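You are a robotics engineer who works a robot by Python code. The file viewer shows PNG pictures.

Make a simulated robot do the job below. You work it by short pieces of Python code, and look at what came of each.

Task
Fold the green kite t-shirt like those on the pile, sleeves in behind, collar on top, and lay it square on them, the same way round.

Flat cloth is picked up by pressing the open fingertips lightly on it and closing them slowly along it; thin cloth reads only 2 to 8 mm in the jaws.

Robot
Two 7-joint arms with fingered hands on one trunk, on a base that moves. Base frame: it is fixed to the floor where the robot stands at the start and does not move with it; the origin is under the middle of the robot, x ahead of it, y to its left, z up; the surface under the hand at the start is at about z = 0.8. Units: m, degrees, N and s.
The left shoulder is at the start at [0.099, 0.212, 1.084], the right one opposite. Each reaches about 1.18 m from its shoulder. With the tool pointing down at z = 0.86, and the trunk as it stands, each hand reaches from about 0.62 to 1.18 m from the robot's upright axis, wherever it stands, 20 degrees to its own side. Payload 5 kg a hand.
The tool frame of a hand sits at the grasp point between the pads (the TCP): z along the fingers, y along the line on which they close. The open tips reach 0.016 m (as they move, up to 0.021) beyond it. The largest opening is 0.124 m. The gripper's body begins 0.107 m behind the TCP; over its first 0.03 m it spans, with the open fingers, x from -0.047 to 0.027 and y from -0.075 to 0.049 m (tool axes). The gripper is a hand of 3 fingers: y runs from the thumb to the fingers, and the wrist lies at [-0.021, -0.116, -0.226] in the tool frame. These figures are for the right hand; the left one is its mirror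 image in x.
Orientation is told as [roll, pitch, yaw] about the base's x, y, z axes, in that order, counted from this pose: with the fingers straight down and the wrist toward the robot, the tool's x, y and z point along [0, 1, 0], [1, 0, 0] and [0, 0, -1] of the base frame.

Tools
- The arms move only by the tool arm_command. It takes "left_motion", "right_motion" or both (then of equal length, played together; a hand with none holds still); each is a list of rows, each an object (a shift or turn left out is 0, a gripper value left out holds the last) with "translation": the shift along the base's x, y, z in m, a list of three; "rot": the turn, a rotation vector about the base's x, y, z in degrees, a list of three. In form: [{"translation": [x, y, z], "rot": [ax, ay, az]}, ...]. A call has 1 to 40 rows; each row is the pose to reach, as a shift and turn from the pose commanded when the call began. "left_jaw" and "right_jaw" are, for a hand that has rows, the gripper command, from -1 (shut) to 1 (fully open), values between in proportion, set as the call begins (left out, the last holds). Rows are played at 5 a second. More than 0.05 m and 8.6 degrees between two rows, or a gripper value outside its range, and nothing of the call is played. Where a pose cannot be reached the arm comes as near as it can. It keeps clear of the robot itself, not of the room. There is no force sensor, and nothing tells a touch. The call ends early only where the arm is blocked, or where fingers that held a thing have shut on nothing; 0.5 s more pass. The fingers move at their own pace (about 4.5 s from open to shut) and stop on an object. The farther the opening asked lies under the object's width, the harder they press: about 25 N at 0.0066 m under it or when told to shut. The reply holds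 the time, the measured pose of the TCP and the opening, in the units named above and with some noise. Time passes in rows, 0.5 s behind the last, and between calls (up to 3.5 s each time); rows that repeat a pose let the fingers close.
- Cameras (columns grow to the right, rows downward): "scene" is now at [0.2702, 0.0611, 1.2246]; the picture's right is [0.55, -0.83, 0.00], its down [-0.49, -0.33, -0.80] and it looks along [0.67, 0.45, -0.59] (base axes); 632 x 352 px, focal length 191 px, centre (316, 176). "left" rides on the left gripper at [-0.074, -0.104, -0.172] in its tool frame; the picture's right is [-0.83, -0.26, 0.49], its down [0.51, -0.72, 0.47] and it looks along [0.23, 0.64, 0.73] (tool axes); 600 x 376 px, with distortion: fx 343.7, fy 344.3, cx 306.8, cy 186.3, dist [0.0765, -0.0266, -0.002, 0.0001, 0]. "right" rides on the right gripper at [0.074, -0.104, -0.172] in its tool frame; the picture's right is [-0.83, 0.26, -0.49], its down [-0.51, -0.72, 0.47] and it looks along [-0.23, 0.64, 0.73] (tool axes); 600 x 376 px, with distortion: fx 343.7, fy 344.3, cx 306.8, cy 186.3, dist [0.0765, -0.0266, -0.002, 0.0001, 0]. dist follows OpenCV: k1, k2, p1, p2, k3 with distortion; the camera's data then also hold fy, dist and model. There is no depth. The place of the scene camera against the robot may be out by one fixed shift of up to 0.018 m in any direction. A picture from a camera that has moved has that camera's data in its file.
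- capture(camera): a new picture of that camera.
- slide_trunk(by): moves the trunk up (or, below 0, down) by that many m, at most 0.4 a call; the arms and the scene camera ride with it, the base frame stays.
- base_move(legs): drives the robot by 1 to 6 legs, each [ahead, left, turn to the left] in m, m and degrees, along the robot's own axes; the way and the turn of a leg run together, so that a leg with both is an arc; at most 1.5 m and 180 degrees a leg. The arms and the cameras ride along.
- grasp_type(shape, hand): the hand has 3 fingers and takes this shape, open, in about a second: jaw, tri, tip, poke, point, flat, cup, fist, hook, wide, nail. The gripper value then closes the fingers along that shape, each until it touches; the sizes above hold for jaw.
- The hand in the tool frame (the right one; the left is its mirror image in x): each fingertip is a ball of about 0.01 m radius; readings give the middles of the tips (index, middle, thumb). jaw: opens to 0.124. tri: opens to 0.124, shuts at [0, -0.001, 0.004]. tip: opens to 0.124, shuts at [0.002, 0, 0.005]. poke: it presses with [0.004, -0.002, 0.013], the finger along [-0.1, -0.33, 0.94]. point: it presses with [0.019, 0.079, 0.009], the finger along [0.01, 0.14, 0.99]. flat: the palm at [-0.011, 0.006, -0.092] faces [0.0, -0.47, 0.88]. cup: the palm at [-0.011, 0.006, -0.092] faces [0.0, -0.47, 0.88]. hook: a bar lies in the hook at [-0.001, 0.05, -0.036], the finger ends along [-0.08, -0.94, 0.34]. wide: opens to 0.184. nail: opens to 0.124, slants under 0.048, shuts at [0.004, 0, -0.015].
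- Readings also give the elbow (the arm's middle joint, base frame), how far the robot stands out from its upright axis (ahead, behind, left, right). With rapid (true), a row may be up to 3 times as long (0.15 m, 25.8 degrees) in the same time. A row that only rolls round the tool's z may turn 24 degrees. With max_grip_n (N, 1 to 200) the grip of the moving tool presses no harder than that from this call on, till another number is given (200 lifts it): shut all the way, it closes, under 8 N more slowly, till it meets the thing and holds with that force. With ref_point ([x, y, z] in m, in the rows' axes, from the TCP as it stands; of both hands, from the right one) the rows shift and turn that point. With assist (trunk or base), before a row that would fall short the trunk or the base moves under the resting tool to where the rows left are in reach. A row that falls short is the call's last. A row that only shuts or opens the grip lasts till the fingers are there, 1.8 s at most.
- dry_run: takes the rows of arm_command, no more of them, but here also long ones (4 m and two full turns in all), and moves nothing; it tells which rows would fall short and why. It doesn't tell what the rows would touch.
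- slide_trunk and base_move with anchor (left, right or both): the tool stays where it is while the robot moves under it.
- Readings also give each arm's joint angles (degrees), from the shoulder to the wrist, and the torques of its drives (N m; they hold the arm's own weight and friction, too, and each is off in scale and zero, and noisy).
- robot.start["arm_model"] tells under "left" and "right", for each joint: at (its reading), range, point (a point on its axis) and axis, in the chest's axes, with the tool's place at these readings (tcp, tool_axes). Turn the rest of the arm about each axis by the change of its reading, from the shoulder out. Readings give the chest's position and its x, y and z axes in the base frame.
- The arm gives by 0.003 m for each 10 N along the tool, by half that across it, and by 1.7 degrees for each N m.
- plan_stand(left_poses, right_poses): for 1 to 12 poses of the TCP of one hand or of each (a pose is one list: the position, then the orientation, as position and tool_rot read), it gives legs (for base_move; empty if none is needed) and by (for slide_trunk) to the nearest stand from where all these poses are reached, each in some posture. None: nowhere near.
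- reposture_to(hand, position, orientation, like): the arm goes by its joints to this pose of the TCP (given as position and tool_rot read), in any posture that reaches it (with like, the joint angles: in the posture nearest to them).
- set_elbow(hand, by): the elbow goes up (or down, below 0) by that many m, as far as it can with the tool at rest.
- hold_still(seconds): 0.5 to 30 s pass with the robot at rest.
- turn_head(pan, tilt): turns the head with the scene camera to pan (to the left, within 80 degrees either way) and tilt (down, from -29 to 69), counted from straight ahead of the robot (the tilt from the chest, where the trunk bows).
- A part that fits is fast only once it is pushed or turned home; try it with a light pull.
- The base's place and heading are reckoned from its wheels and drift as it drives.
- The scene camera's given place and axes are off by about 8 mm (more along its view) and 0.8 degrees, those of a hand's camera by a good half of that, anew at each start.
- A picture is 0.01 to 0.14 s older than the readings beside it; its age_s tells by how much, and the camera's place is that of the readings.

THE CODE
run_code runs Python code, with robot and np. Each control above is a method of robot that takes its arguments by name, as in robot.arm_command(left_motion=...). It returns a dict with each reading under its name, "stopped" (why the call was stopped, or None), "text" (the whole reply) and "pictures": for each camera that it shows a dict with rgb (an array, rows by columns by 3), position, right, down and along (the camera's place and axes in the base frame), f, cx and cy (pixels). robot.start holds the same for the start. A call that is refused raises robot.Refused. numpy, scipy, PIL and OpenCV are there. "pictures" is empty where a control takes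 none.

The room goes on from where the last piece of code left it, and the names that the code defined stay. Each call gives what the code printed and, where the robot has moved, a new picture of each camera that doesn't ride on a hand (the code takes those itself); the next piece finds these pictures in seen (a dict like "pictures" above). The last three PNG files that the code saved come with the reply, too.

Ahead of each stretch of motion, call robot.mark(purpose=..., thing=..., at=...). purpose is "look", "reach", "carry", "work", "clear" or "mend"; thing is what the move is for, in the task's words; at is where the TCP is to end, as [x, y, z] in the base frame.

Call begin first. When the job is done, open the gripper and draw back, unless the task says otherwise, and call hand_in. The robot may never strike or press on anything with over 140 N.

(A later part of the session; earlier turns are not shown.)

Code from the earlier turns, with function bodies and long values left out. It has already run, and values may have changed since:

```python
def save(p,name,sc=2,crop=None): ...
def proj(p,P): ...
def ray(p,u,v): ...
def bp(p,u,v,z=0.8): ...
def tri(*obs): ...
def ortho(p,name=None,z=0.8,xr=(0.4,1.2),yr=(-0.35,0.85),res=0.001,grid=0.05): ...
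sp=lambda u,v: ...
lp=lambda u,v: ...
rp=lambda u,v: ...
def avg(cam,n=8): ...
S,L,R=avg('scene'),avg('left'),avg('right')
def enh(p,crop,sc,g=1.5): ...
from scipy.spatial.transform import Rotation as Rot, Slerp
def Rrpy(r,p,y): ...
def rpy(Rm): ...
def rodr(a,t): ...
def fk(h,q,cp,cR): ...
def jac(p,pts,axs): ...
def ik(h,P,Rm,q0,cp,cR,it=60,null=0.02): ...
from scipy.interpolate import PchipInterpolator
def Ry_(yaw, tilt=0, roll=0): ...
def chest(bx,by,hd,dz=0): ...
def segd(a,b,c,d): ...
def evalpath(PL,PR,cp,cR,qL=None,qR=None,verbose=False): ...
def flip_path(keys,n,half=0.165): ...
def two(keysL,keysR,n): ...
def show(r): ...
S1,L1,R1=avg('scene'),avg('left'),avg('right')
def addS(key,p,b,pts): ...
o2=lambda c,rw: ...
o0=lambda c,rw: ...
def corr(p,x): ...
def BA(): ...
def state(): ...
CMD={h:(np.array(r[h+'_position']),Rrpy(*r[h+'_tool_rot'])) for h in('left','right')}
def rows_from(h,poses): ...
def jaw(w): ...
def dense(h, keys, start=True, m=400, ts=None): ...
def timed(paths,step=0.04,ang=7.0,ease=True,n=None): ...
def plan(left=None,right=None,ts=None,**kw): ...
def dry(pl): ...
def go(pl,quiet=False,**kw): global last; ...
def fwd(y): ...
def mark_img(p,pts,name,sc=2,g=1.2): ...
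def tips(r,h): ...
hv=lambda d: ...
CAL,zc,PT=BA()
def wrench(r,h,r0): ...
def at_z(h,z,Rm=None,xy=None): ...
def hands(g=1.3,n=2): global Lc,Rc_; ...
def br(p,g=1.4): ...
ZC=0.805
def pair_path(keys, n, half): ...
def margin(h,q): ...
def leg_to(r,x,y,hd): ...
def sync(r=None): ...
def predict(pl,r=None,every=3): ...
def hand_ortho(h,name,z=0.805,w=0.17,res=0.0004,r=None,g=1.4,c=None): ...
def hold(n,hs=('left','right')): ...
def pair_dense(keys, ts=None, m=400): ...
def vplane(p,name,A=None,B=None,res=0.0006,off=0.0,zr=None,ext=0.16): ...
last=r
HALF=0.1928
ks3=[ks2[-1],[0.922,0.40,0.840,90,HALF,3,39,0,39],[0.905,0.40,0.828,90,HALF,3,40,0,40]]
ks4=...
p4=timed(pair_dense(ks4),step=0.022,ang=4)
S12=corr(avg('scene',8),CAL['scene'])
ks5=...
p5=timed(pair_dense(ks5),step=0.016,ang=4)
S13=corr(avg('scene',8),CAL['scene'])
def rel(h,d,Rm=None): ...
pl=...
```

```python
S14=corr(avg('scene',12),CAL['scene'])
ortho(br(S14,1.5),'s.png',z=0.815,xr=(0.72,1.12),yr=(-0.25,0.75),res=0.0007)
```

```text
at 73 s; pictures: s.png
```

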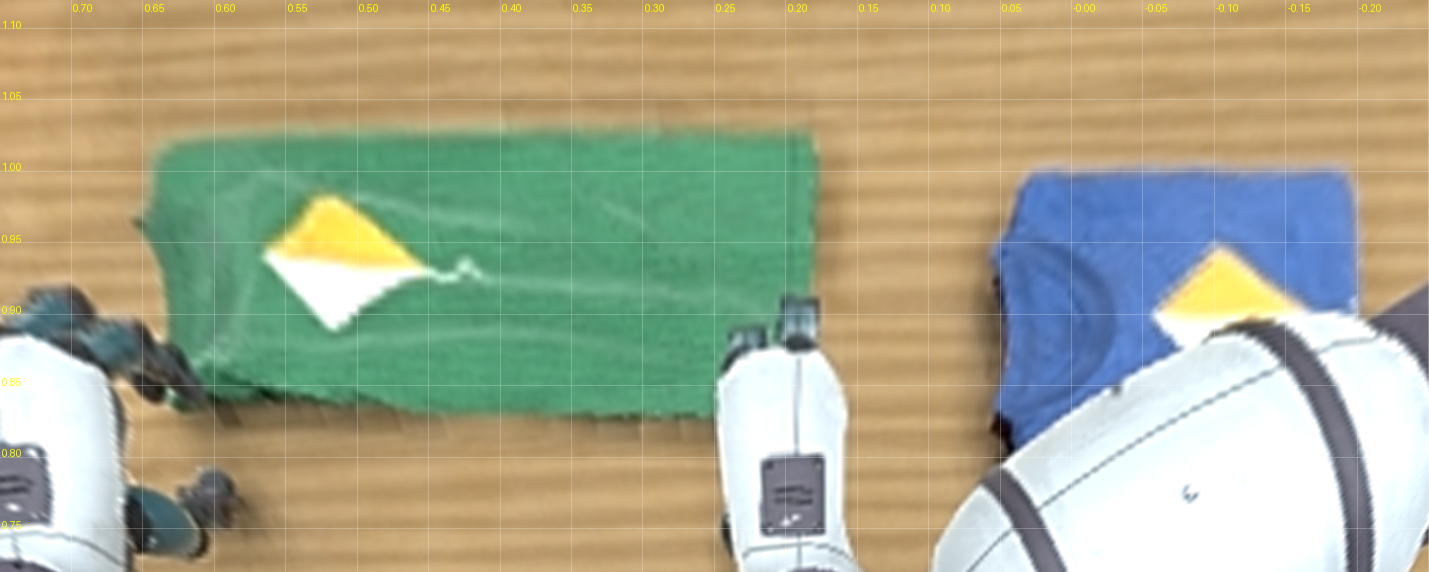

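```python
wl=([0.80,0.60,0.98],Ry_(-12,8));wr=([0.88,0.22,0.98],Ry_(40,8))
pa=plan(left=[([0.785,0.597,0.91],Ry_(0,24)),wl],right=[([0.80,0.208,0.91],Ry_(12,24)),wr],step=0.04)
sv=dict(CMD);CMD['left']=pa['left'][-1];CMD['right']=pa['right'][-1]
pb=plan(left=[([0.865,0.42,0.87],Ry_(-90,0))],right=[([0.995,0.42,0.87],Ry_(90,0))],step=0.04)
CMD.update(sv)
al={h:pa[h]+pb[h] for h in pa};dry(al);predict(al,every=4)
robot.mark(purpose='reach',thing='middle of the folded green t-shirt',at=[0.995,0.42,0.83])
r=go(pa,left_jaw=jaw(0.08),right_jaw=jaw(0.08))
hands(1.5,4)
S15=corr(avg('scene',10),CAL['scene'])
ortho(br(S15,1.5),'s.png',z=0.815,xr=(0.72,1.12),yr=(-0.25,0.75),res=0.0007)
```

```text
24 rows: every row is in reach
left fingertips at the last pose, as now bent (base frame): [[0.856, 0.394, 0.865], [0.881, 0.393, 0.865], [0.865, 0.448, 0.867]]
right fingertips at the last pose, as now bent (base frame): [[0.986, 0.447, 0.865], [1.011, 0.446, 0.865], [0.995, 0.392, 0.867]]
[0.79 0.6  0.91] [-13.  78.  31. 138.  21. -47.  65.] 0.000 0 [0.24 0.89 1.1 ] | [0.8  0.21 0.91] [ 118.   39. -104.  138.   14.  -84.   97.] 0.000 0 [ 0.65 -0.29  1.14] d 0.39
[0.79 0.6  0.97] [-13.  85.  44. 132.  59. -52.  39.] 0.000 0 [0.28 0.89 1.15] | [0.86 0.22 0.97] [125.  44. -97. 125.  49. -56.  61.] 0.000 0 [ 0.63 -0.32  1.2 ] d 0.39
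[0.81 0.58 0.97] [-11.  90.  42. 127.  72. -49.  26.] 0.000 0 [0.31 0.89 1.18] | [0.89 0.24 0.97] [123.  40. -92. 115.  64. -52.  40.] 0.000 0 [ 0.65 -0.29  1.19] d 0.36
[0.83 0.52 0.93] [-16. 103.  38. 120.  98. -35.  -9.] 0.000 0 [0.39 0.87 1.25] | [0.93 0.3  0.93] [118.  30. -89. 100.  79. -49.  11.] 0.000 0 [ 0.69 -0.22  1.15] d 0.24
[0.85 0.47 0.9 ] [-31. 115.  49. 110. 124. -39. -47.] 0.000 0 [0.48 0.83 1.26] | [0.97 0.37 0.9 ] [112.  18. -84.  82.  92. -54. -19.] 0.000 0 [ 0.72 -0.13  1.11] d 0.15
[0.86 0.42 0.87] [-42. 124.  57. 102. 132. -49. -66.] 0.000 0 [0.56 0.79 1.24] | [1.   0.42 0.87] [109.   7. -79.  63.  98. -63. -41.] 0.000 0 [ 0.73 -0.03  1.08] d 0.13
t 75.0 stopped None
left pos [0.799, 0.6003, 0.9804] err mm [-1.   0.3  0.4] rot [0.1, -8.1, -11.9] w 0.0784 q [-13.8, 87.5, 47.5, 129.2, 67.1, -53.2, 33.3] elb [0.29, 0.8941, 1.1651]
right pos [0.8792, 0.2206, 0.9796] err mm [-0.8  0.6 -0.4] rot [-0.3, -8.0, 40.0] w 0.0768 q [145.7, 37.8, -117.7, 118.4, 62.0, -37.9, 58.1] elb [0.6271, -0.281, 1.3259]
at 75 s; pictures: scene, l.png, r.png, s.png
```

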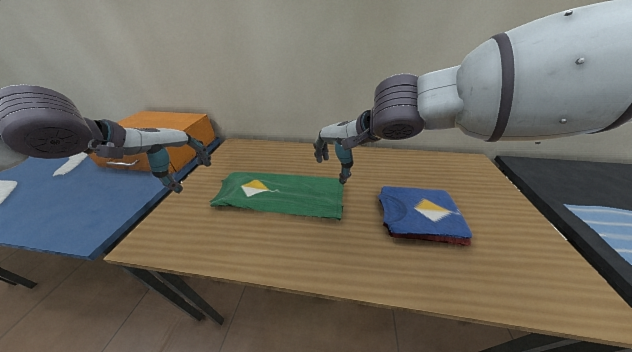

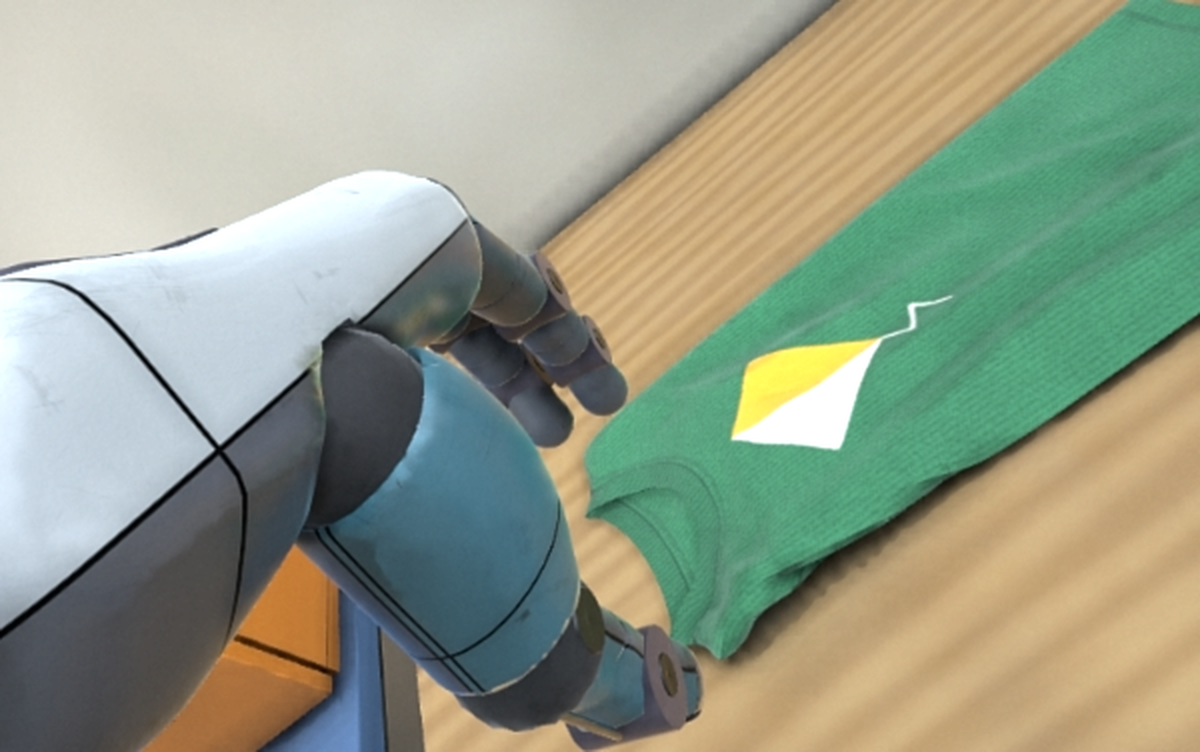

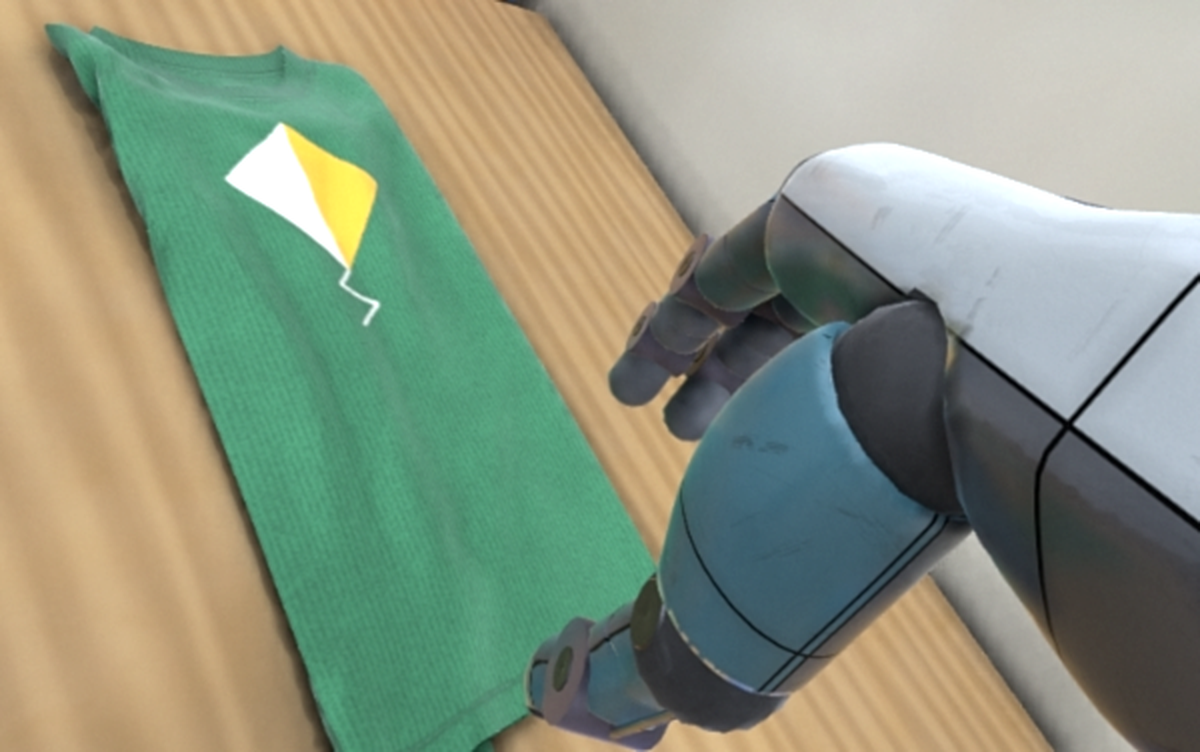

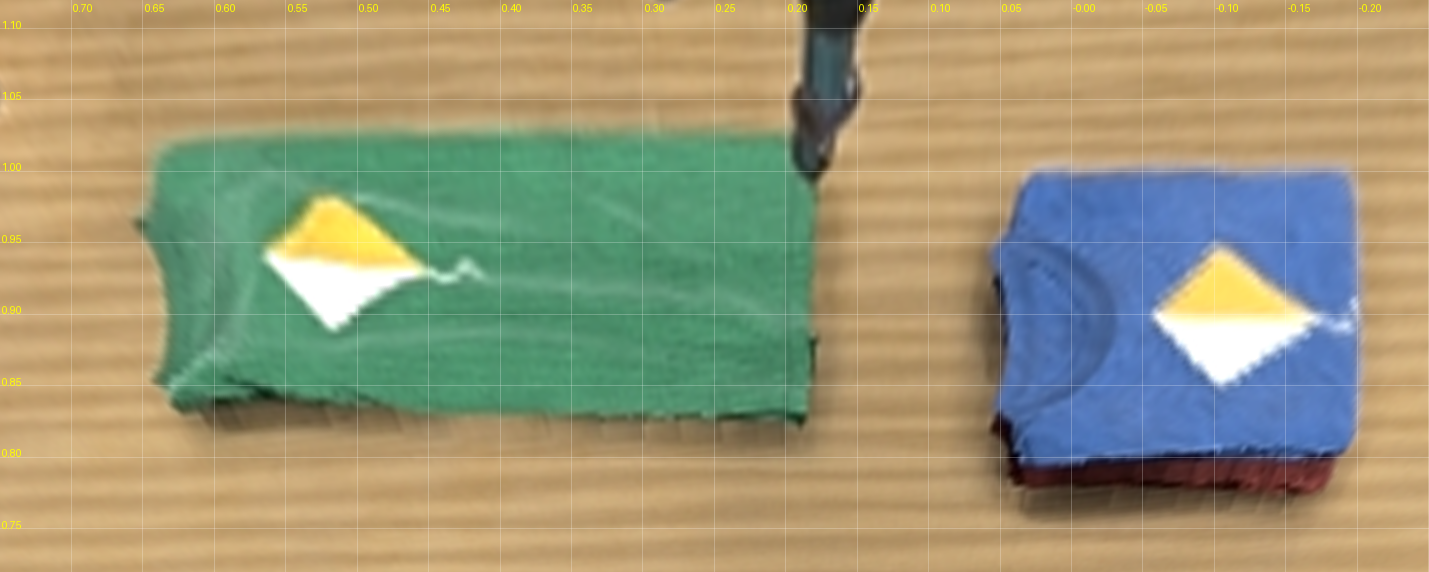

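```python
L15,R15=corr(Lc,CAL['left']),corr(Rc_,CAL['right'])
def so(c,rw): return (S15,*proj(S15,[1.12-rw*0.0007,0.75-c*0.0007,0.815]))
l_=lambda u,v:(L15,u/2-.25,v/2-.25);r_=lambda u,v:(R15,u/2-.25,v/2-.25)
for n,o in dict(kt=[l_(731,440),r_(283,122),so(263,255)],kb=[l_(881,338),r_(349,267),so(432,271)],kl=[l_(839,449),r_(224,178),so(335,333)],tail=[l_(952,297),r_(366,325)],peakfar=[l_(585,515),r_(281,45),so(134,222)],corner=[l_(722,660),r_(47,25)]).items():
    X,e=tri(*o);print(n,X.round(3),np.round(e,4))
print('hem far corner',bp(*l_(1138,0),0.812).round(3),'hem pts',bp(*r_(495,735),0.812).round(3))
print('near edge',[bp(*r_(*q),0.808).round(3) for q in[(160,265),(230,470),(320,720)]],[bp(*l_(*q),0.808).round(3) for q in[(1000,455),(1190,325)]])
print('far edge',[bp(*r_(*q),0.814).round(3) for q in[(400,135),(520,330),(640,535)]],[bp(*l_(*q),0.814).round(3) for q in[(700,345),(900,190),(1100,25)]])
# pile: kite points from first stand pictures
for n,a,b,c_ in [('kt',(531,379),(481,437),(1153,316)),('kr',(601,361),(546,418),(1219,246)),('kl',(566,471),(510,520),(1222,386))]:
    X,e=tri((corr(R,CAL['right']),a[0]/2-.25,a[1]/2-.25),(corr(R1,CAL['right']),b[0]/2-.25,b[1]/2-.25),so(*c_));print('pile',n,X.round(3),np.round(e,4))
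def duo(keys,ts=None,m=400):
    # x,y,z,half,tilt,yaw offset : left hand near, right hand far, facing each other
    K=np.array(keys,float);t=np.arange(len(K)) if ts is None else np.array(ts,float)
    V=PchipInterpolator(t,K)(np.linspace(t[0],t[-1],m));D=np.array([fwd(v[5])*v[3] for v in V])
    return {'left':(V[:,:3]-D,Rot.from_matrix(np.array([Ry_(-90+v[5],-v[4]) for v in V]))),'right':(V[:,:3]+D,Rot.from_matrix(np.array([Ry_(90+v[5],v[4]) for v in V])))}
pb=plan(left=[([0.862,0.418,0.87],Ry_(-90,0))],right=[([0.992,0.418,0.87],Ry_(90,0))],step=0.045,ang=8)
pc=timed(duo([[.927,.418,.82,.065,0,0],[.92,.40,1.08,.065,0,0],[.885,.1,1.04,.065,10,0],[.882,-.05,.95,.065,28,0],[.882,-.15,.865,.065,40,0]]),step=0.05,ang=8,ease=False)
al={h:pb[h]+pc[h] for h in pb};dry(al);predict(al,every=3)
```

```text
kt [0.932 0.557 0.826] [0.0024 0.0036 0.0023]
kb [0.934 0.45  0.813] [0.0018 0.0033 0.0015]
kl [0.887 0.514 0.818] [0.0014 0.0032 0.002 ]
tail [0.926 0.407 0.814] [0.0025 0.0025]
peakfar [0.978 0.665 0.804] [0.0016 0.0025 0.0018]
corner [0.836 0.628 0.816] [0.0033 0.0033]
hem far corner [1.023 0.181 0.812] hem pts [0.895 0.183 0.812]
near edge [array([0.845, 0.464, 0.808]), array([0.837, 0.343, 0.808]), array([0.834, 0.225, 0.808])] [array([0.835, 0.46 , 0.808]), array([0.832, 0.36 , 0.808])]
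far edge [array([1.028, 0.572, 0.814]), array([1.032, 0.389, 0.814]), array([1.032, 0.23 , 0.814])] [array([1.026, 0.531, 0.814]), array([1.022, 0.363, 0.814]), array([1.025, 0.206, 0.814])]
pile kt [ 0.87  -0.039  0.847] [0.0004 0.0011 0.0013]
pile kr [ 0.912 -0.078  0.853] [0.001  0.0015 0.002 ]
pile kl [ 0.822 -0.084  0.848] [0.0008 0.0008 0.0005]
30 rows: every row is in reach
left fingertips at the last pose, as now bent (base frame): [[0.808, -0.184, 0.83], [0.833, -0.185, 0.829], [0.817, -0.108, 0.895]]
right fingertips at the last pose, as now bent (base frame): [[0.938, -0.109, 0.893], [0.963, -0.109, 0.893], [0.947, -0.186, 0.829]]
[0.81 0.56 0.96] [-14.  94.  42. 125.  79. -44.  15.] 0.000 0 [0.33 0.89 1.2 ] | [0.9  0.26 0.96] [ 133.   36. -105.  110.   72.  -40.   35.] 0.000 0 [ 0.66 -0.26  1.25] d 0.32
[0.83 0.51 0.92] [-20. 106.  41. 118. 105. -35. -19.] 0.000 0 [0.41 0.87 1.26] | [0.94 0.32 0.92] [123.  27. -97.  96.  87. -43.   5.] 0.000 0 [ 0.7  -0.2   1.19] d 0.22
[0.85 0.45 0.89] [-34. 117.  51. 109. 125. -41. -51.] 0.000 0 [0.5  0.83 1.26] | [0.97 0.38 0.89] [115.  17. -88.  79.  97. -53. -23.] 0.000 0 [ 0.73 -0.12  1.13] d 0.14
[0.86 0.42 0.87] [-42. 124.  58. 102. 131. -49. -66.] 0.000 0 [0.55 0.79 1.24] | [0.99 0.42 0.87] [110.   7. -81.  64. 100. -62. -40.] 0.000 0 [ 0.73 -0.04  1.09] d 0.13
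[0.86 0.42 0.97] [-36. 123.  62. 103. 132. -56. -60.] 0.000 0 [0.54 0.8  1.27] | [0.99 0.42 0.97] [115.   8. -76.  66. 100. -68. -37.] 0.000 0 [ 0.74 -0.04  1.13] d 0.13
[0.85 0.37 1.08] [-30. 126.  68. 104. 133. -63. -51.] 0.000 0 [0.54 0.78 1.31] | [0.98 0.37 1.08] [120.  12. -70.  70. 102. -76. -33.] 0.000 0 [ 0.74 -0.08  1.17] d 0.13
[0.83 0.23 1.06] [-33. 139.  72. 107. 125. -56. -34.] 0.000 0 [0.62 0.7  1.33] | [0.96 0.23 1.06] [113.  28. -65.  83. 105. -77. -37.] 0.000 0 [ 0.69 -0.21  1.13] d 0.13
[0.82 0.08 1.04] [-52. 145.  93. 107. 101. -64.  -9.] 0.073 10 [0.68 0.66 1.23] | [0.95 0.08 1.04] [105.  42. -57.  87. 112. -78. -48.] 0.000 0 [ 0.63 -0.31  1.09] d 0.13
[ 0.82 -0.04  0.96] [-47. 145.  82. 107.  94. -59.   3.] 0.220 26 [0.67 0.66 1.26] | [ 0.95 -0.04  0.96] [ 88.  49. -45.  81. 125. -79. -69.] 0.000 0 [ 0.55 -0.36  1.02] d 0.13
[ 0.82 -0.15  0.86] [-61. 145.  93. 106.  81. -71.  12.] 0.357 38 [0.68 0.66 1.16] | [ 0.95 -0.15  0.86] [ 77.  46. -33.  61. 131. -92. -87.] 0.000 0 [ 0.53 -0.34  0.96] d 0.13
at 75 s; pictures: scene
```

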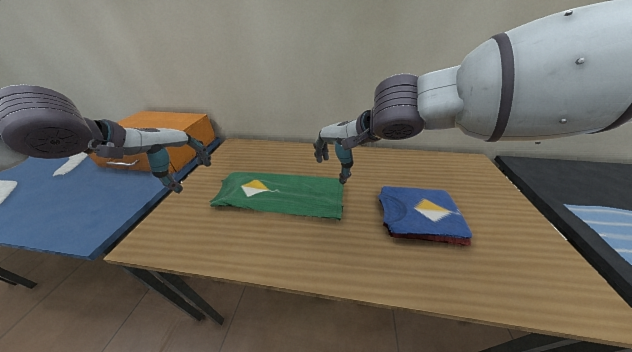

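```python
d=robot.dry_run(left_motion=rows_from('left',pb['left']));print({k:v for k,v in d.items() if k not in('pictures',)})
cp=np.array(last['chest position']);cR=np.array(last['chest axes']).T
q0=np.array(last['left_joint angles'])
tgt=(np.array([0.862,0.43,0.93]),Ry_(-88,0))
qa,e,a,pts=ik('left',*tgt,np.array([100,45,-50,85,90,-70,-40.]),cp,cR);print(qa.round(0),e,a,pts[3].round(2))
for t in np.linspace(0,1,9):
    p,Rm,pts,_=fk('left',q0+(qa-q0)*t,cp,cR);print(round(t,2),p.round(3),rpy(Rm).round(0),pts[3].round(2),pts[5].round(2))
o=evalpath(pc['left'][::3]+[pc['left'][-1]],pc['right'][::3]+[pc['right'][-1]],cp,cR,qa,np.array([110,7,-81,64,100,-62,-40.]),verbose=True)
```

```text
{'stopped': None, 'text': 'every row is in reach\nleft fingertips at the last pose, as now bent (base frame): [[0.853, 0.369, 0.865], [0.878, 0.368, 0.865], [0.862, 0.469, 0.866]]', 'every row is in reach': '', 'left fingertips at the last pose, as now bent (base frame)': [[0.853, 0.369, 0.865], [0.878, 0.368, 0.865], [0.862, 0.469, 0.866]]}
[ 93.  57. -54. 103. 104. -78. -47.] 1.6653345369377348e-16 2.396886032053868e-14 [0.53 0.8  1.06]
0.0 [0.799 0.6   0.98 ] [  0.  -8. -12.] [0.29 0.89 1.16] [0.66 0.65 1.19]
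0.12 [0.791 0.633 0.959] [  0.  -5. -14.] [0.28 0.89 1.14] [0.67 0.68 1.17]
0.25 [0.787 0.643 0.935] [ -1.  -2. -18.] [0.28 0.89 1.1 ] [0.68 0.71 1.16]
0.38 [0.79  0.632 0.913] [ -3.  -0. -25.] [0.29 0.88 1.07] [0.7  0.71 1.14]
0.5 [0.799 0.603 0.897] [ -5.  -0. -35.] [0.33 0.87 1.04] [0.73 0.7  1.12]
0.62 [0.814 0.562 0.891] [ -6.  -1. -46.] [0.37 0.86 1.02] [0.76 0.68 1.11]
0.75 [0.831 0.516 0.894] [ -5.  -2. -60.] [0.42 0.84 1.01] [0.8  0.64 1.11]
0.88 [0.847 0.47  0.908] [ -3.  -2. -74.] [0.47 0.82 1.03] [0.84 0.6  1.13]
1.0 [0.862 0.43  0.93 ] [  0.   0. -88.] [0.53 0.8  1.06] [0.88 0.55 1.16]
[0.86 0.42 0.87] [ 89.  56. -57. 102. 102. -75. -51.] 0.000 0 [0.53 0.79 1.04] | [0.99 0.42 0.87] [108.   7. -78.  64.  97. -64. -40.] 0.000 0 [ 0.73 -0.04  1.08] d 0.13
[0.86 0.41 1.01] [101.  55. -55. 103. 108. -83. -43.] 0.000 0 [0.55 0.79 1.09] | [0.99 0.41 1.01] [116.   7. -72.  66.  99. -72. -35.] 0.000 0 [ 0.74 -0.04  1.15] d 0.13
[0.84 0.32 1.07] [109.  48. -58. 106. 107. -84. -31.] 0.000 0 [0.61 0.75 1.12] | [0.97 0.32 1.07] [117.  17. -68.  75. 102. -77. -34.] 0.000 0 [ 0.73 -0.12  1.15] d 0.13
[0.83 0.18 1.05] [114.  34. -67. 106.  99. -81. -18.] 0.000 0 [0.68 0.65 1.14] | [0.96 0.18 1.05] [110.  33. -62.  86. 106. -78. -40.] 0.000 0 [ 0.67 -0.24  1.11] d 0.13
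[0.82 0.04 1.02] [119.  16. -76.  97.  92. -82.  -9.] 0.000 0 [0.73 0.51 1.16] | [0.95 0.04 1.02] [100.  45. -53.  87. 115. -78. -54.] 0.000 0 [ 0.6  -0.33  1.06] d 0.13
[ 0.82 -0.08  0.93] [120.  -5. -88.  76.  89. -86.  -8.] 0.000 0 [0.74 0.34 1.17] | [ 0.95 -0.08  0.93] [ 83.  49. -40.  76. 128. -83. -75.] 0.000 0 [ 0.54 -0.36  0.99] d 0.13
[ 0.82 -0.15  0.86] [117. -20. -93.  55.  87. -89. -14.] 0.000 0 [0.7  0.21 1.14] | [ 0.95 -0.15  0.86] [ 77.  45. -31.  61. 130. -93. -87.] 0.000 0 [ 0.53 -0.34  0.95] d 0.13
at 75 s; pictures: scene
```

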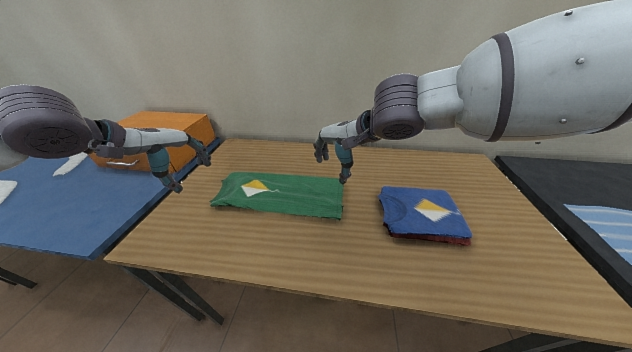

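```python
robot.mark(purpose='reach',thing='middle of the folded green t-shirt',at=[0.862,0.418,0.83])
r=robot.reposture_to(hand='left',position=[0.862,0.43,0.93],orientation=[0,0,-88],like=[float(v) for v in qa]);last=r;show(r)
CMD['left']=(np.array([0.862,0.43,0.93]),Ry_(-88,0))
print(np.array(r['left_position'])-CMD['left'][0])
L16=corr(avg('left',4),CAL['left']);mark_img(L16,{},'l.png',g=1.4)
ortho(br(L16,1.4),'a.png',z=0.847,xr=(0.72,1.04),yr=(-0.25,0.12),res=0.0005,grid=0.025)
```

```text
stopped None; clock 81.7
left_position [0.862, 0.4305, 0.9305]; left_tool_rot [-0.2, 0.0, -88.0]; left_gripper_width 0.0784; left_joint angles [90.7, 56.3, -51.6, 103.0, 103.4, -79.7, -47.0]; left_elbow [0.5279, 0.7949, 1.0499]
right_position [0.8796, 0.2201, 0.9801]; right_tool_rot [-0.3, -8.1, 39.9]; right_gripper_width 0.0768; right_joint angles [145.7, 37.9, -117.6, 118.5, 61.8, -38.0, 58.2]; right_elbow [0.6271, -0.281, 1.3259]
robot x, y, heading [0.1808, 0.2023, -0.5]; chest position [0.2459, 0.2033, 1.1885]; chest axes [[0.8537, -0.008, -0.5208], [0.0094, 1.0, 0.0], [0.5207, -0.0049, 0.8537]]; 
[0.     0.0005 0.0005]
at 82 s; pictures: scene, l.png, a.png
```

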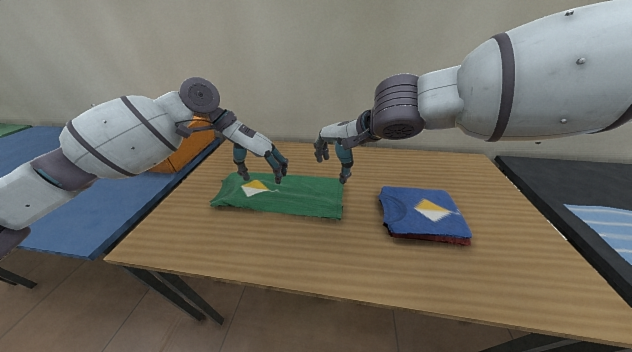

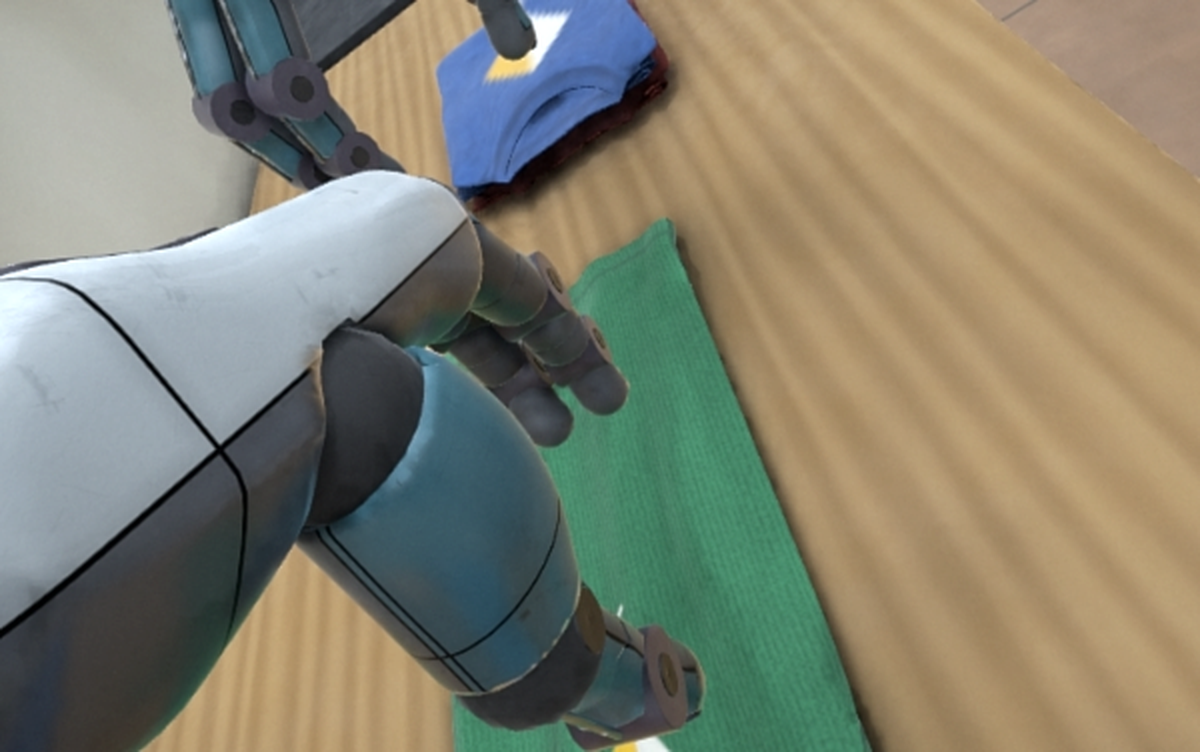

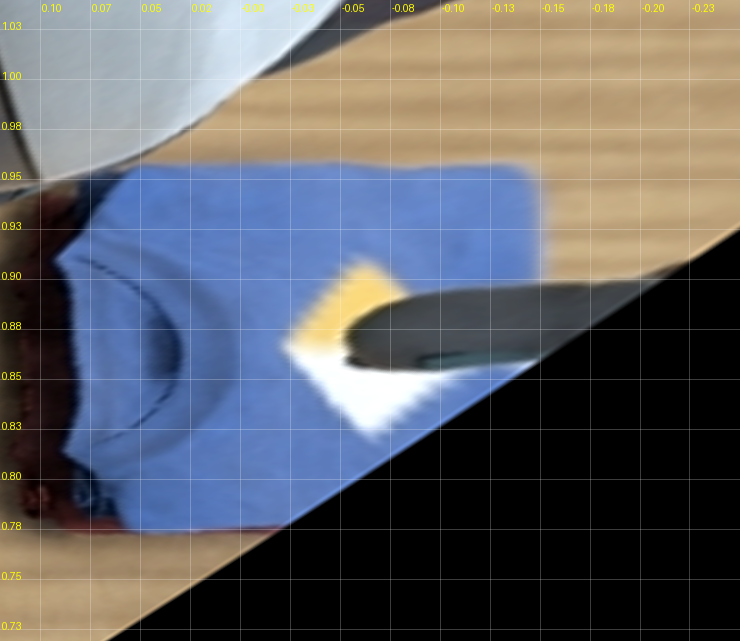

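```python
gL=np.array([0.866,0.414,0.826]);gR=np.array([0.996,0.414,0.826])
pb=plan(left=[(gL+[0,0.004,0.05],Ry_(-90,0.5)),(gL,Ry_(-90,0.5))],right=[(gR+[-0.005,-0.01,0.05],Ry_(87,0.5)),(gR,Ry_(90,0.5))],ts=[0,2.2,3],step=0.035,ang=7)
pc=timed(duo([[.931,.414,.82,.065,0,0],[.92,.40,1.08,.065,0,0],[.875,.1,1.04,.065,10,0],[.872,-.05,.95,.065,28,0],[.872,-.155,.865,.065,42,0]]),step=0.05,ang=8,ease=False)
dry({h:pb[h]+pc[h] for h in pb})
robot.mark(purpose='reach',thing='middle of the folded green t-shirt',at=[float(v) for v in gR])
r=go(pb,left_jaw=jaw(0.088),right_jaw=jaw(0.088));r_free=r
print(r['left_fingertips'],r['right_fingertips'])
hands(1.5)
```

```text
30 rows: every row is in reach
left fingertips at the last pose, as now bent (base frame): [[0.798, -0.188, 0.828], [0.823, -0.189, 0.828], [0.807, -0.114, 0.896]]
right fingertips at the last pose, as now bent (base frame): [[0.928, -0.115, 0.894], [0.953, -0.115, 0.894], [0.937, -0.19, 0.828]]
t 84.5 stopped None
left pos [0.866, 0.4136, 0.8254] err mm [ 0.  -0.4 -0.6] rot [0.0, -0.3, -90.0] w 0.0867 q [84.0, 53.8, -54.7, 100.1, 99.3, -73.7, -53.6] elb [0.5241, 0.7809, 1.009]
right pos [0.9957, 0.4141, 0.8266] err mm [-0.3  0.1  0.6] rot [-0.2, -0.6, 90.0] w 0.087 q [116.7, 7.2, -99.3, 62.4, 117.4, -50.1, -47.2] elb [0.738, -0.0381, 1.1339]
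[[-0.0087, 0.0527, 0.0046], [0.0159, 0.0533, 0.0048], [0.0001, -0.054, 0.0038]] [[0.009, 0.0541, 0.0051], [-0.0153, 0.0538, 0.0046], [-0.0003, -0.0543, 0.0031]]
at 85 s; pictures: scene, l.png, r.png
```

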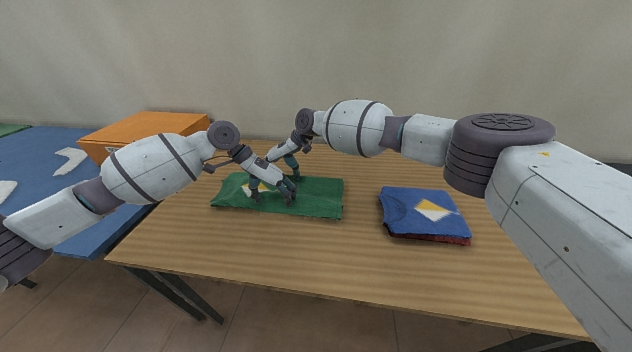

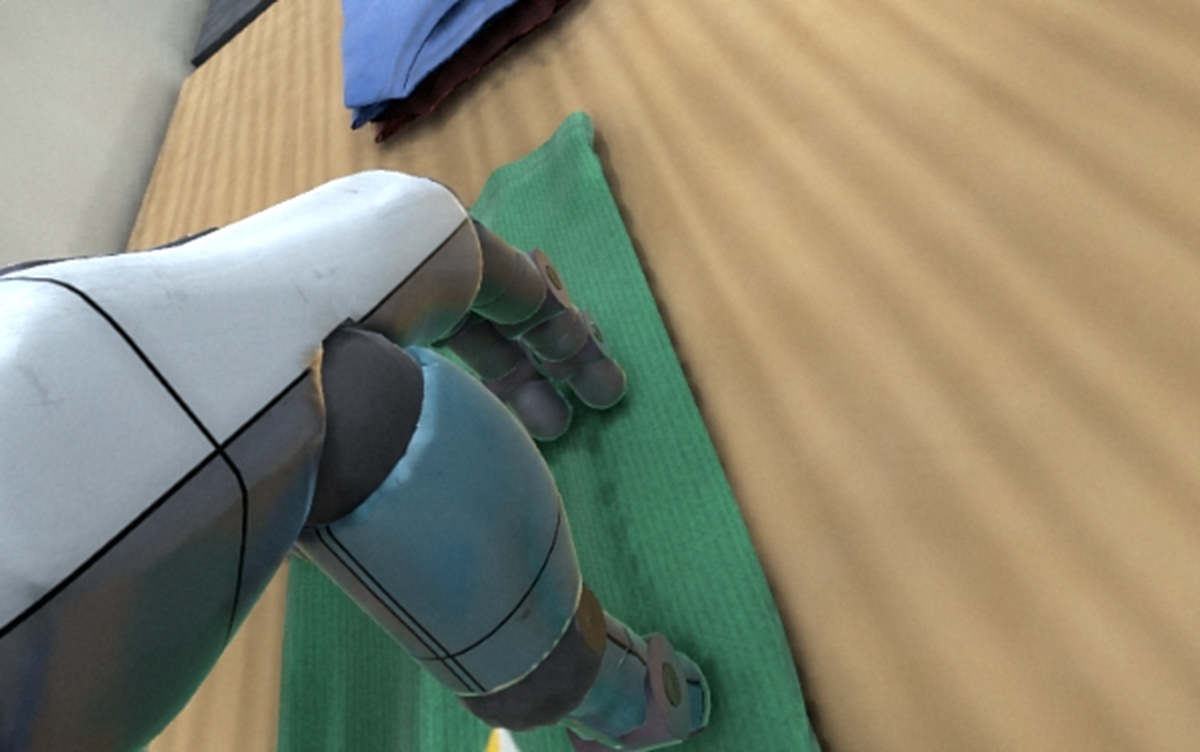

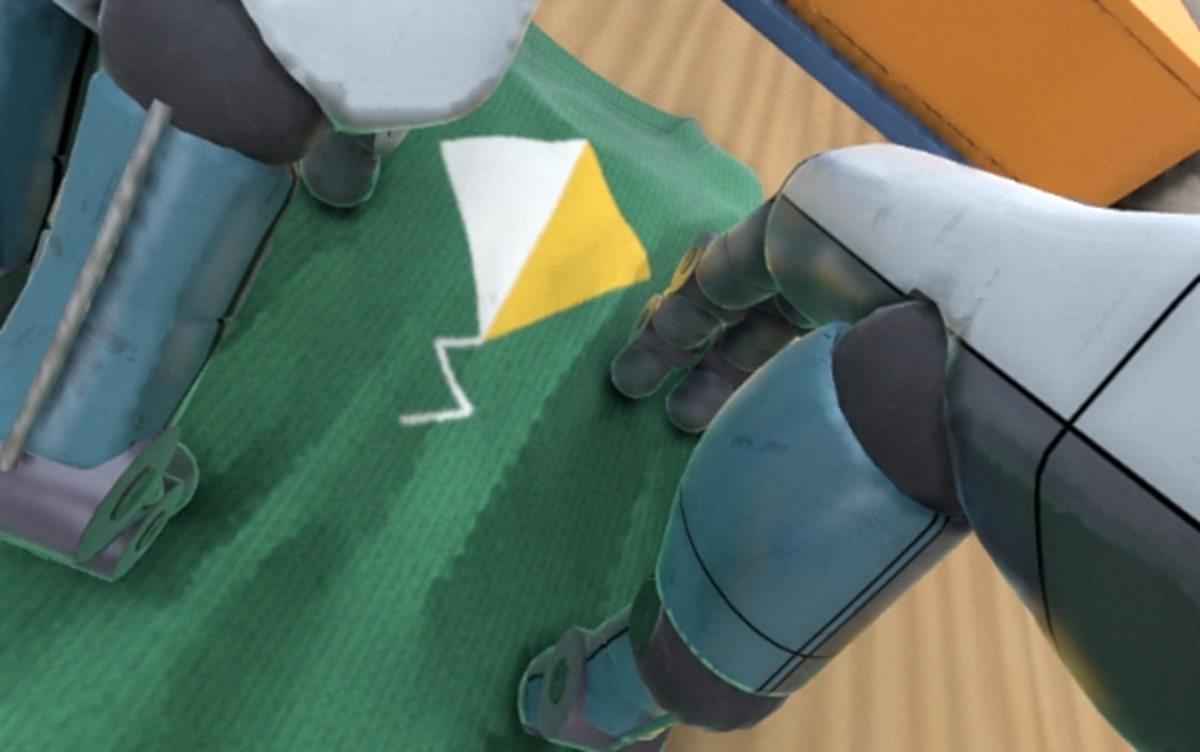

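```python
r=go(plan(left=[at_z('left',0.817)],right=[at_z('right',0.818)],n=2))
for h in('left','right'):print(h,wrench(r,h,r_free),r[h+'_fingertips'])
```

```text
t 85.6 stopped None
left pos [0.8657, 0.4141, 0.8176] err mm [-0.3  0.1  0.6] rot [0.1, -0.3, -90.0] w 0.0867 q [83.4, 53.7, -54.8, 99.8, 98.9, -73.2, -54.1] elb [0.523, 0.7799, 1.0059]
right pos [0.9957, 0.4144, 0.821] err mm [-0.3  0.4  3. ] rot [-0.3, -0.6, 90.0] w 0.0867 q [116.2, 7.1, -99.1, 62.0, 117.1, -50.0, -47.5] elb [0.7371, -0.0368, 1.129]
left (array([-1. ,  0.8,  1.7]), array([-0.68, -0.68, -0.5 , -0.47, -0.11, -0.05, -0.12])) [[-0.0087, 0.0527, 0.0046], [0.0159, 0.0533, 0.0048], [0.0003, -0.0546, 0.0039]]
right (array([0.6, 0.1, 4.9]), array([-2.78, -0.44, -4.08,  0.51, -0.75, -0.22,  0.17])) [[0.009, 0.0541, 0.0051], [-0.0153, 0.0538, 0.0046], [0.0, -0.0552, 0.004]]
at 86 s; pictures: scene
```

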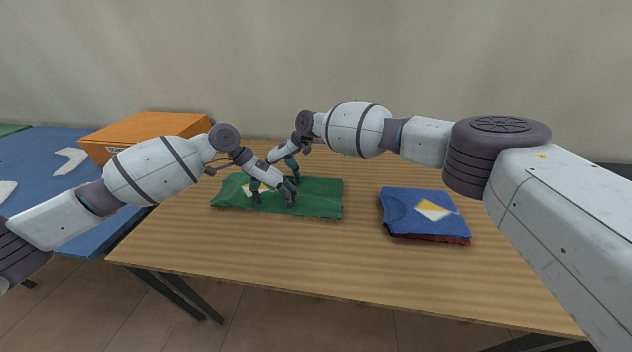

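```python
r=go({'left':[at_z('left',0.8143,Ry_(-90,0.2))],'right':[at_z('right',0.818,Ry_(90,0.2))]})
r=go(hold(7),left_jaw=-1,right_jaw=-1)
for h in('left','right'):print(h,wrench(r,h,r_free),r[h+'_fingertips'])
hands(1.5)
```

```text
t 86.2 stopped None
left pos [0.8655, 0.4136, 0.8164] err mm [-0.5 -0.4  2.1] rot [0.1, -0.3, -90.0] w 0.0874 q [83.3, 53.7, -54.8, 99.9, 98.8, -73.1, -54.1] elb [0.523, 0.7799, 1.0051]
right pos [0.9958, 0.4144, 0.821] err mm [-0.2  0.4  3. ] rot [-0.3, -0.5, 89.9] w 0.087 q [116.2, 7.0, -99.2, 61.9, 117.1, -50.0, -47.4] elb [0.7369, -0.0371, 1.1298]
t 91.3 stopped None
left pos [0.8658, 0.414, 0.8172] err mm [-0.2  0.   2.9] rot [0.2, -0.3, -90.0] w 0.0 q [83.3, 53.7, -54.7, 99.8, 98.9, -73.1, -54.2] elb [0.523, 0.7799, 1.0051]
right pos [0.9951, 0.4148, 0.8222] err mm [-0.9  0.8  4.2] rot [-0.2, -0.6, 89.9] w 0.0 q [116.2, 7.0, -99.1, 62.0, 117.1, -50.1, -47.4] elb [0.7369, -0.0371, 1.1298]
left (array([ 0.9, -1.4,  4.7]), array([-3.04,  1.01, -2.61, -0.97, -0.66, -0.59, -0.15])) [[-0.0082, 0.0027, 0.0048], [0.0148, 0.0062, 0.0051], [0.0018, -0.0193, 0.0046]]
right (array([-1.4,  1.2,  6. ]), array([-3.19,  1.46, -4.4 , -0.68, -1.3 , -0.03, -0.02])) [[0.0089, 0.004, 0.0042], [-0.0154, 0.005, 0.0038], [-0.0005, -0.0212, 0.0042]]
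at 91 s; pictures: scene, l.png, r.png
```

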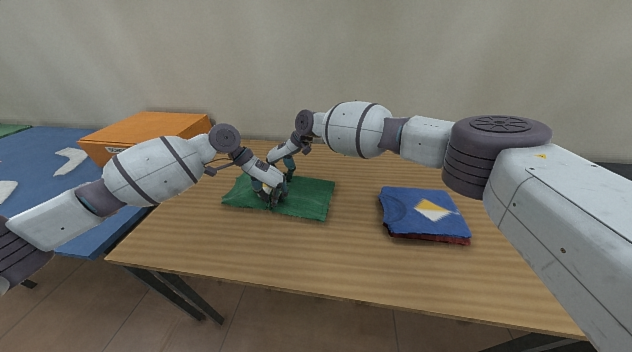

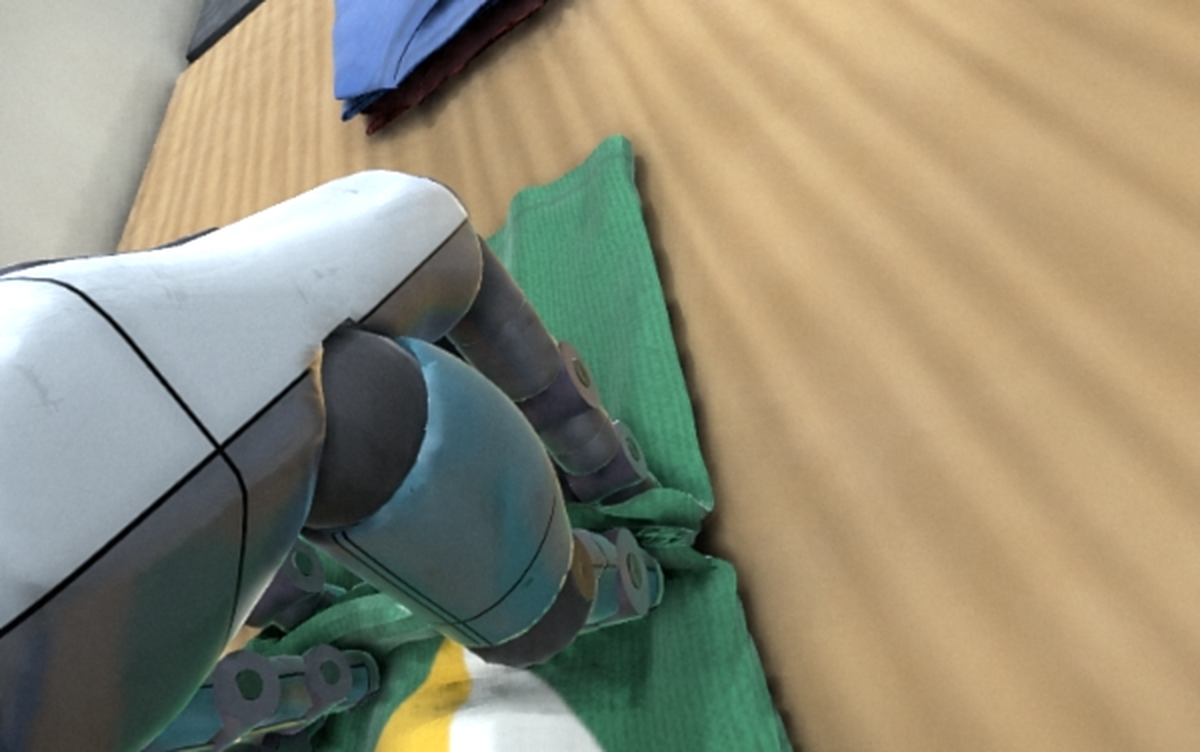

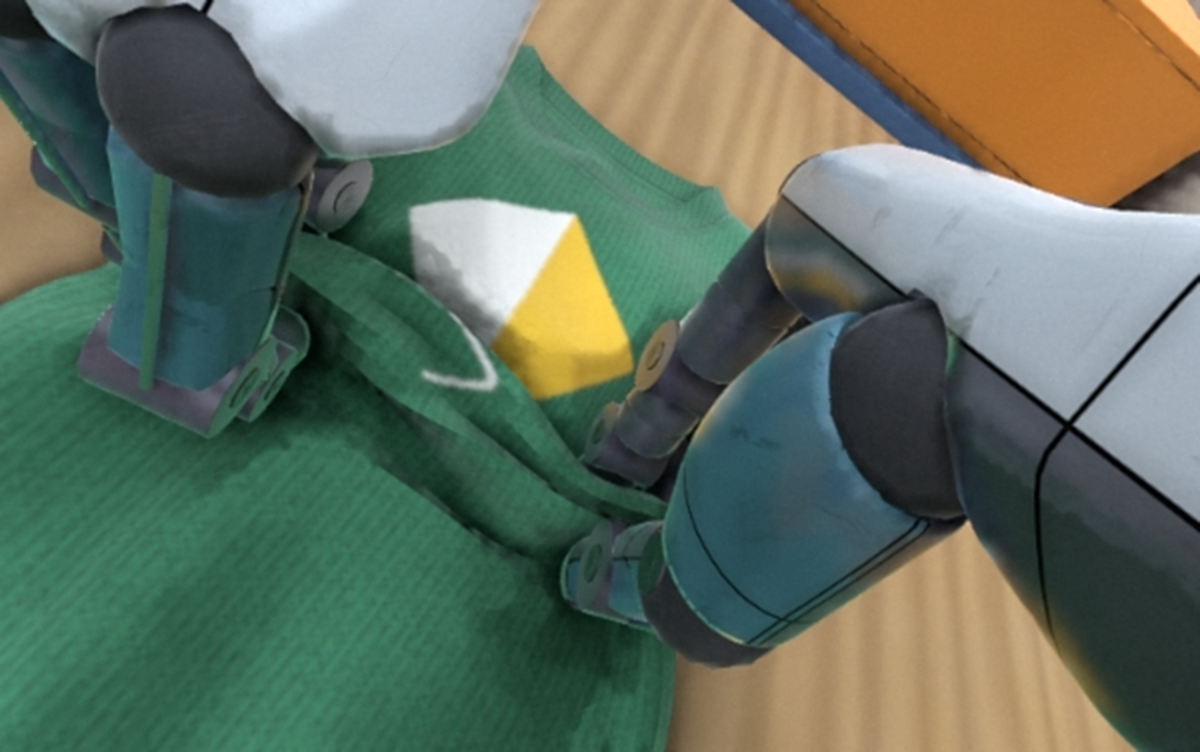

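```python
robot.mark(purpose='work',thing='green kite t-shirt (fold in half)',at=[0.99,0.414,0.94])
k0=[.931,.414,.817,.065,0,0]
p6=timed(duo([k0,[.93,.414,.94,.0655,0,0]]),step=0.02)
r=go(p6)
for h in('left','right'):print(h,r[h+'_fingertips'])
hands(1.5)
save(br(avg('scene',6),1.5),'s.png',5,(190,110,390,240))
```

```text
t 93.5 stopped None
left pos [0.8645, 0.4144, 0.9408] err mm [0.  0.4 0.8] rot [0.1, 0.0, -90.0] w 0.0 q [92.3, 54.4, -52.1, 102.7, 103.5, -81.0, -47.0] elb [0.5419, 0.785, 1.0499]
right pos [0.9949, 0.4149, 0.9397] err mm [-0.6  0.9 -0.3] rot [-0.3, -0.1, 89.9] w 0.0 q [124.2, 8.2, -96.6, 65.1, 119.0, -55.7, -42.3] elb [0.7391, -0.046, 1.197]
left [[-0.0082, 0.0027, 0.0048], [0.0152, 0.0054, 0.0043], [0.0018, -0.0193, 0.0046]]
right [[0.0089, 0.004, 0.0042], [-0.0155, 0.0048, 0.0053], [-0.0005, -0.0212, 0.0042]]
at 95 s; pictures: scene, l.png, r.png, s.png
```

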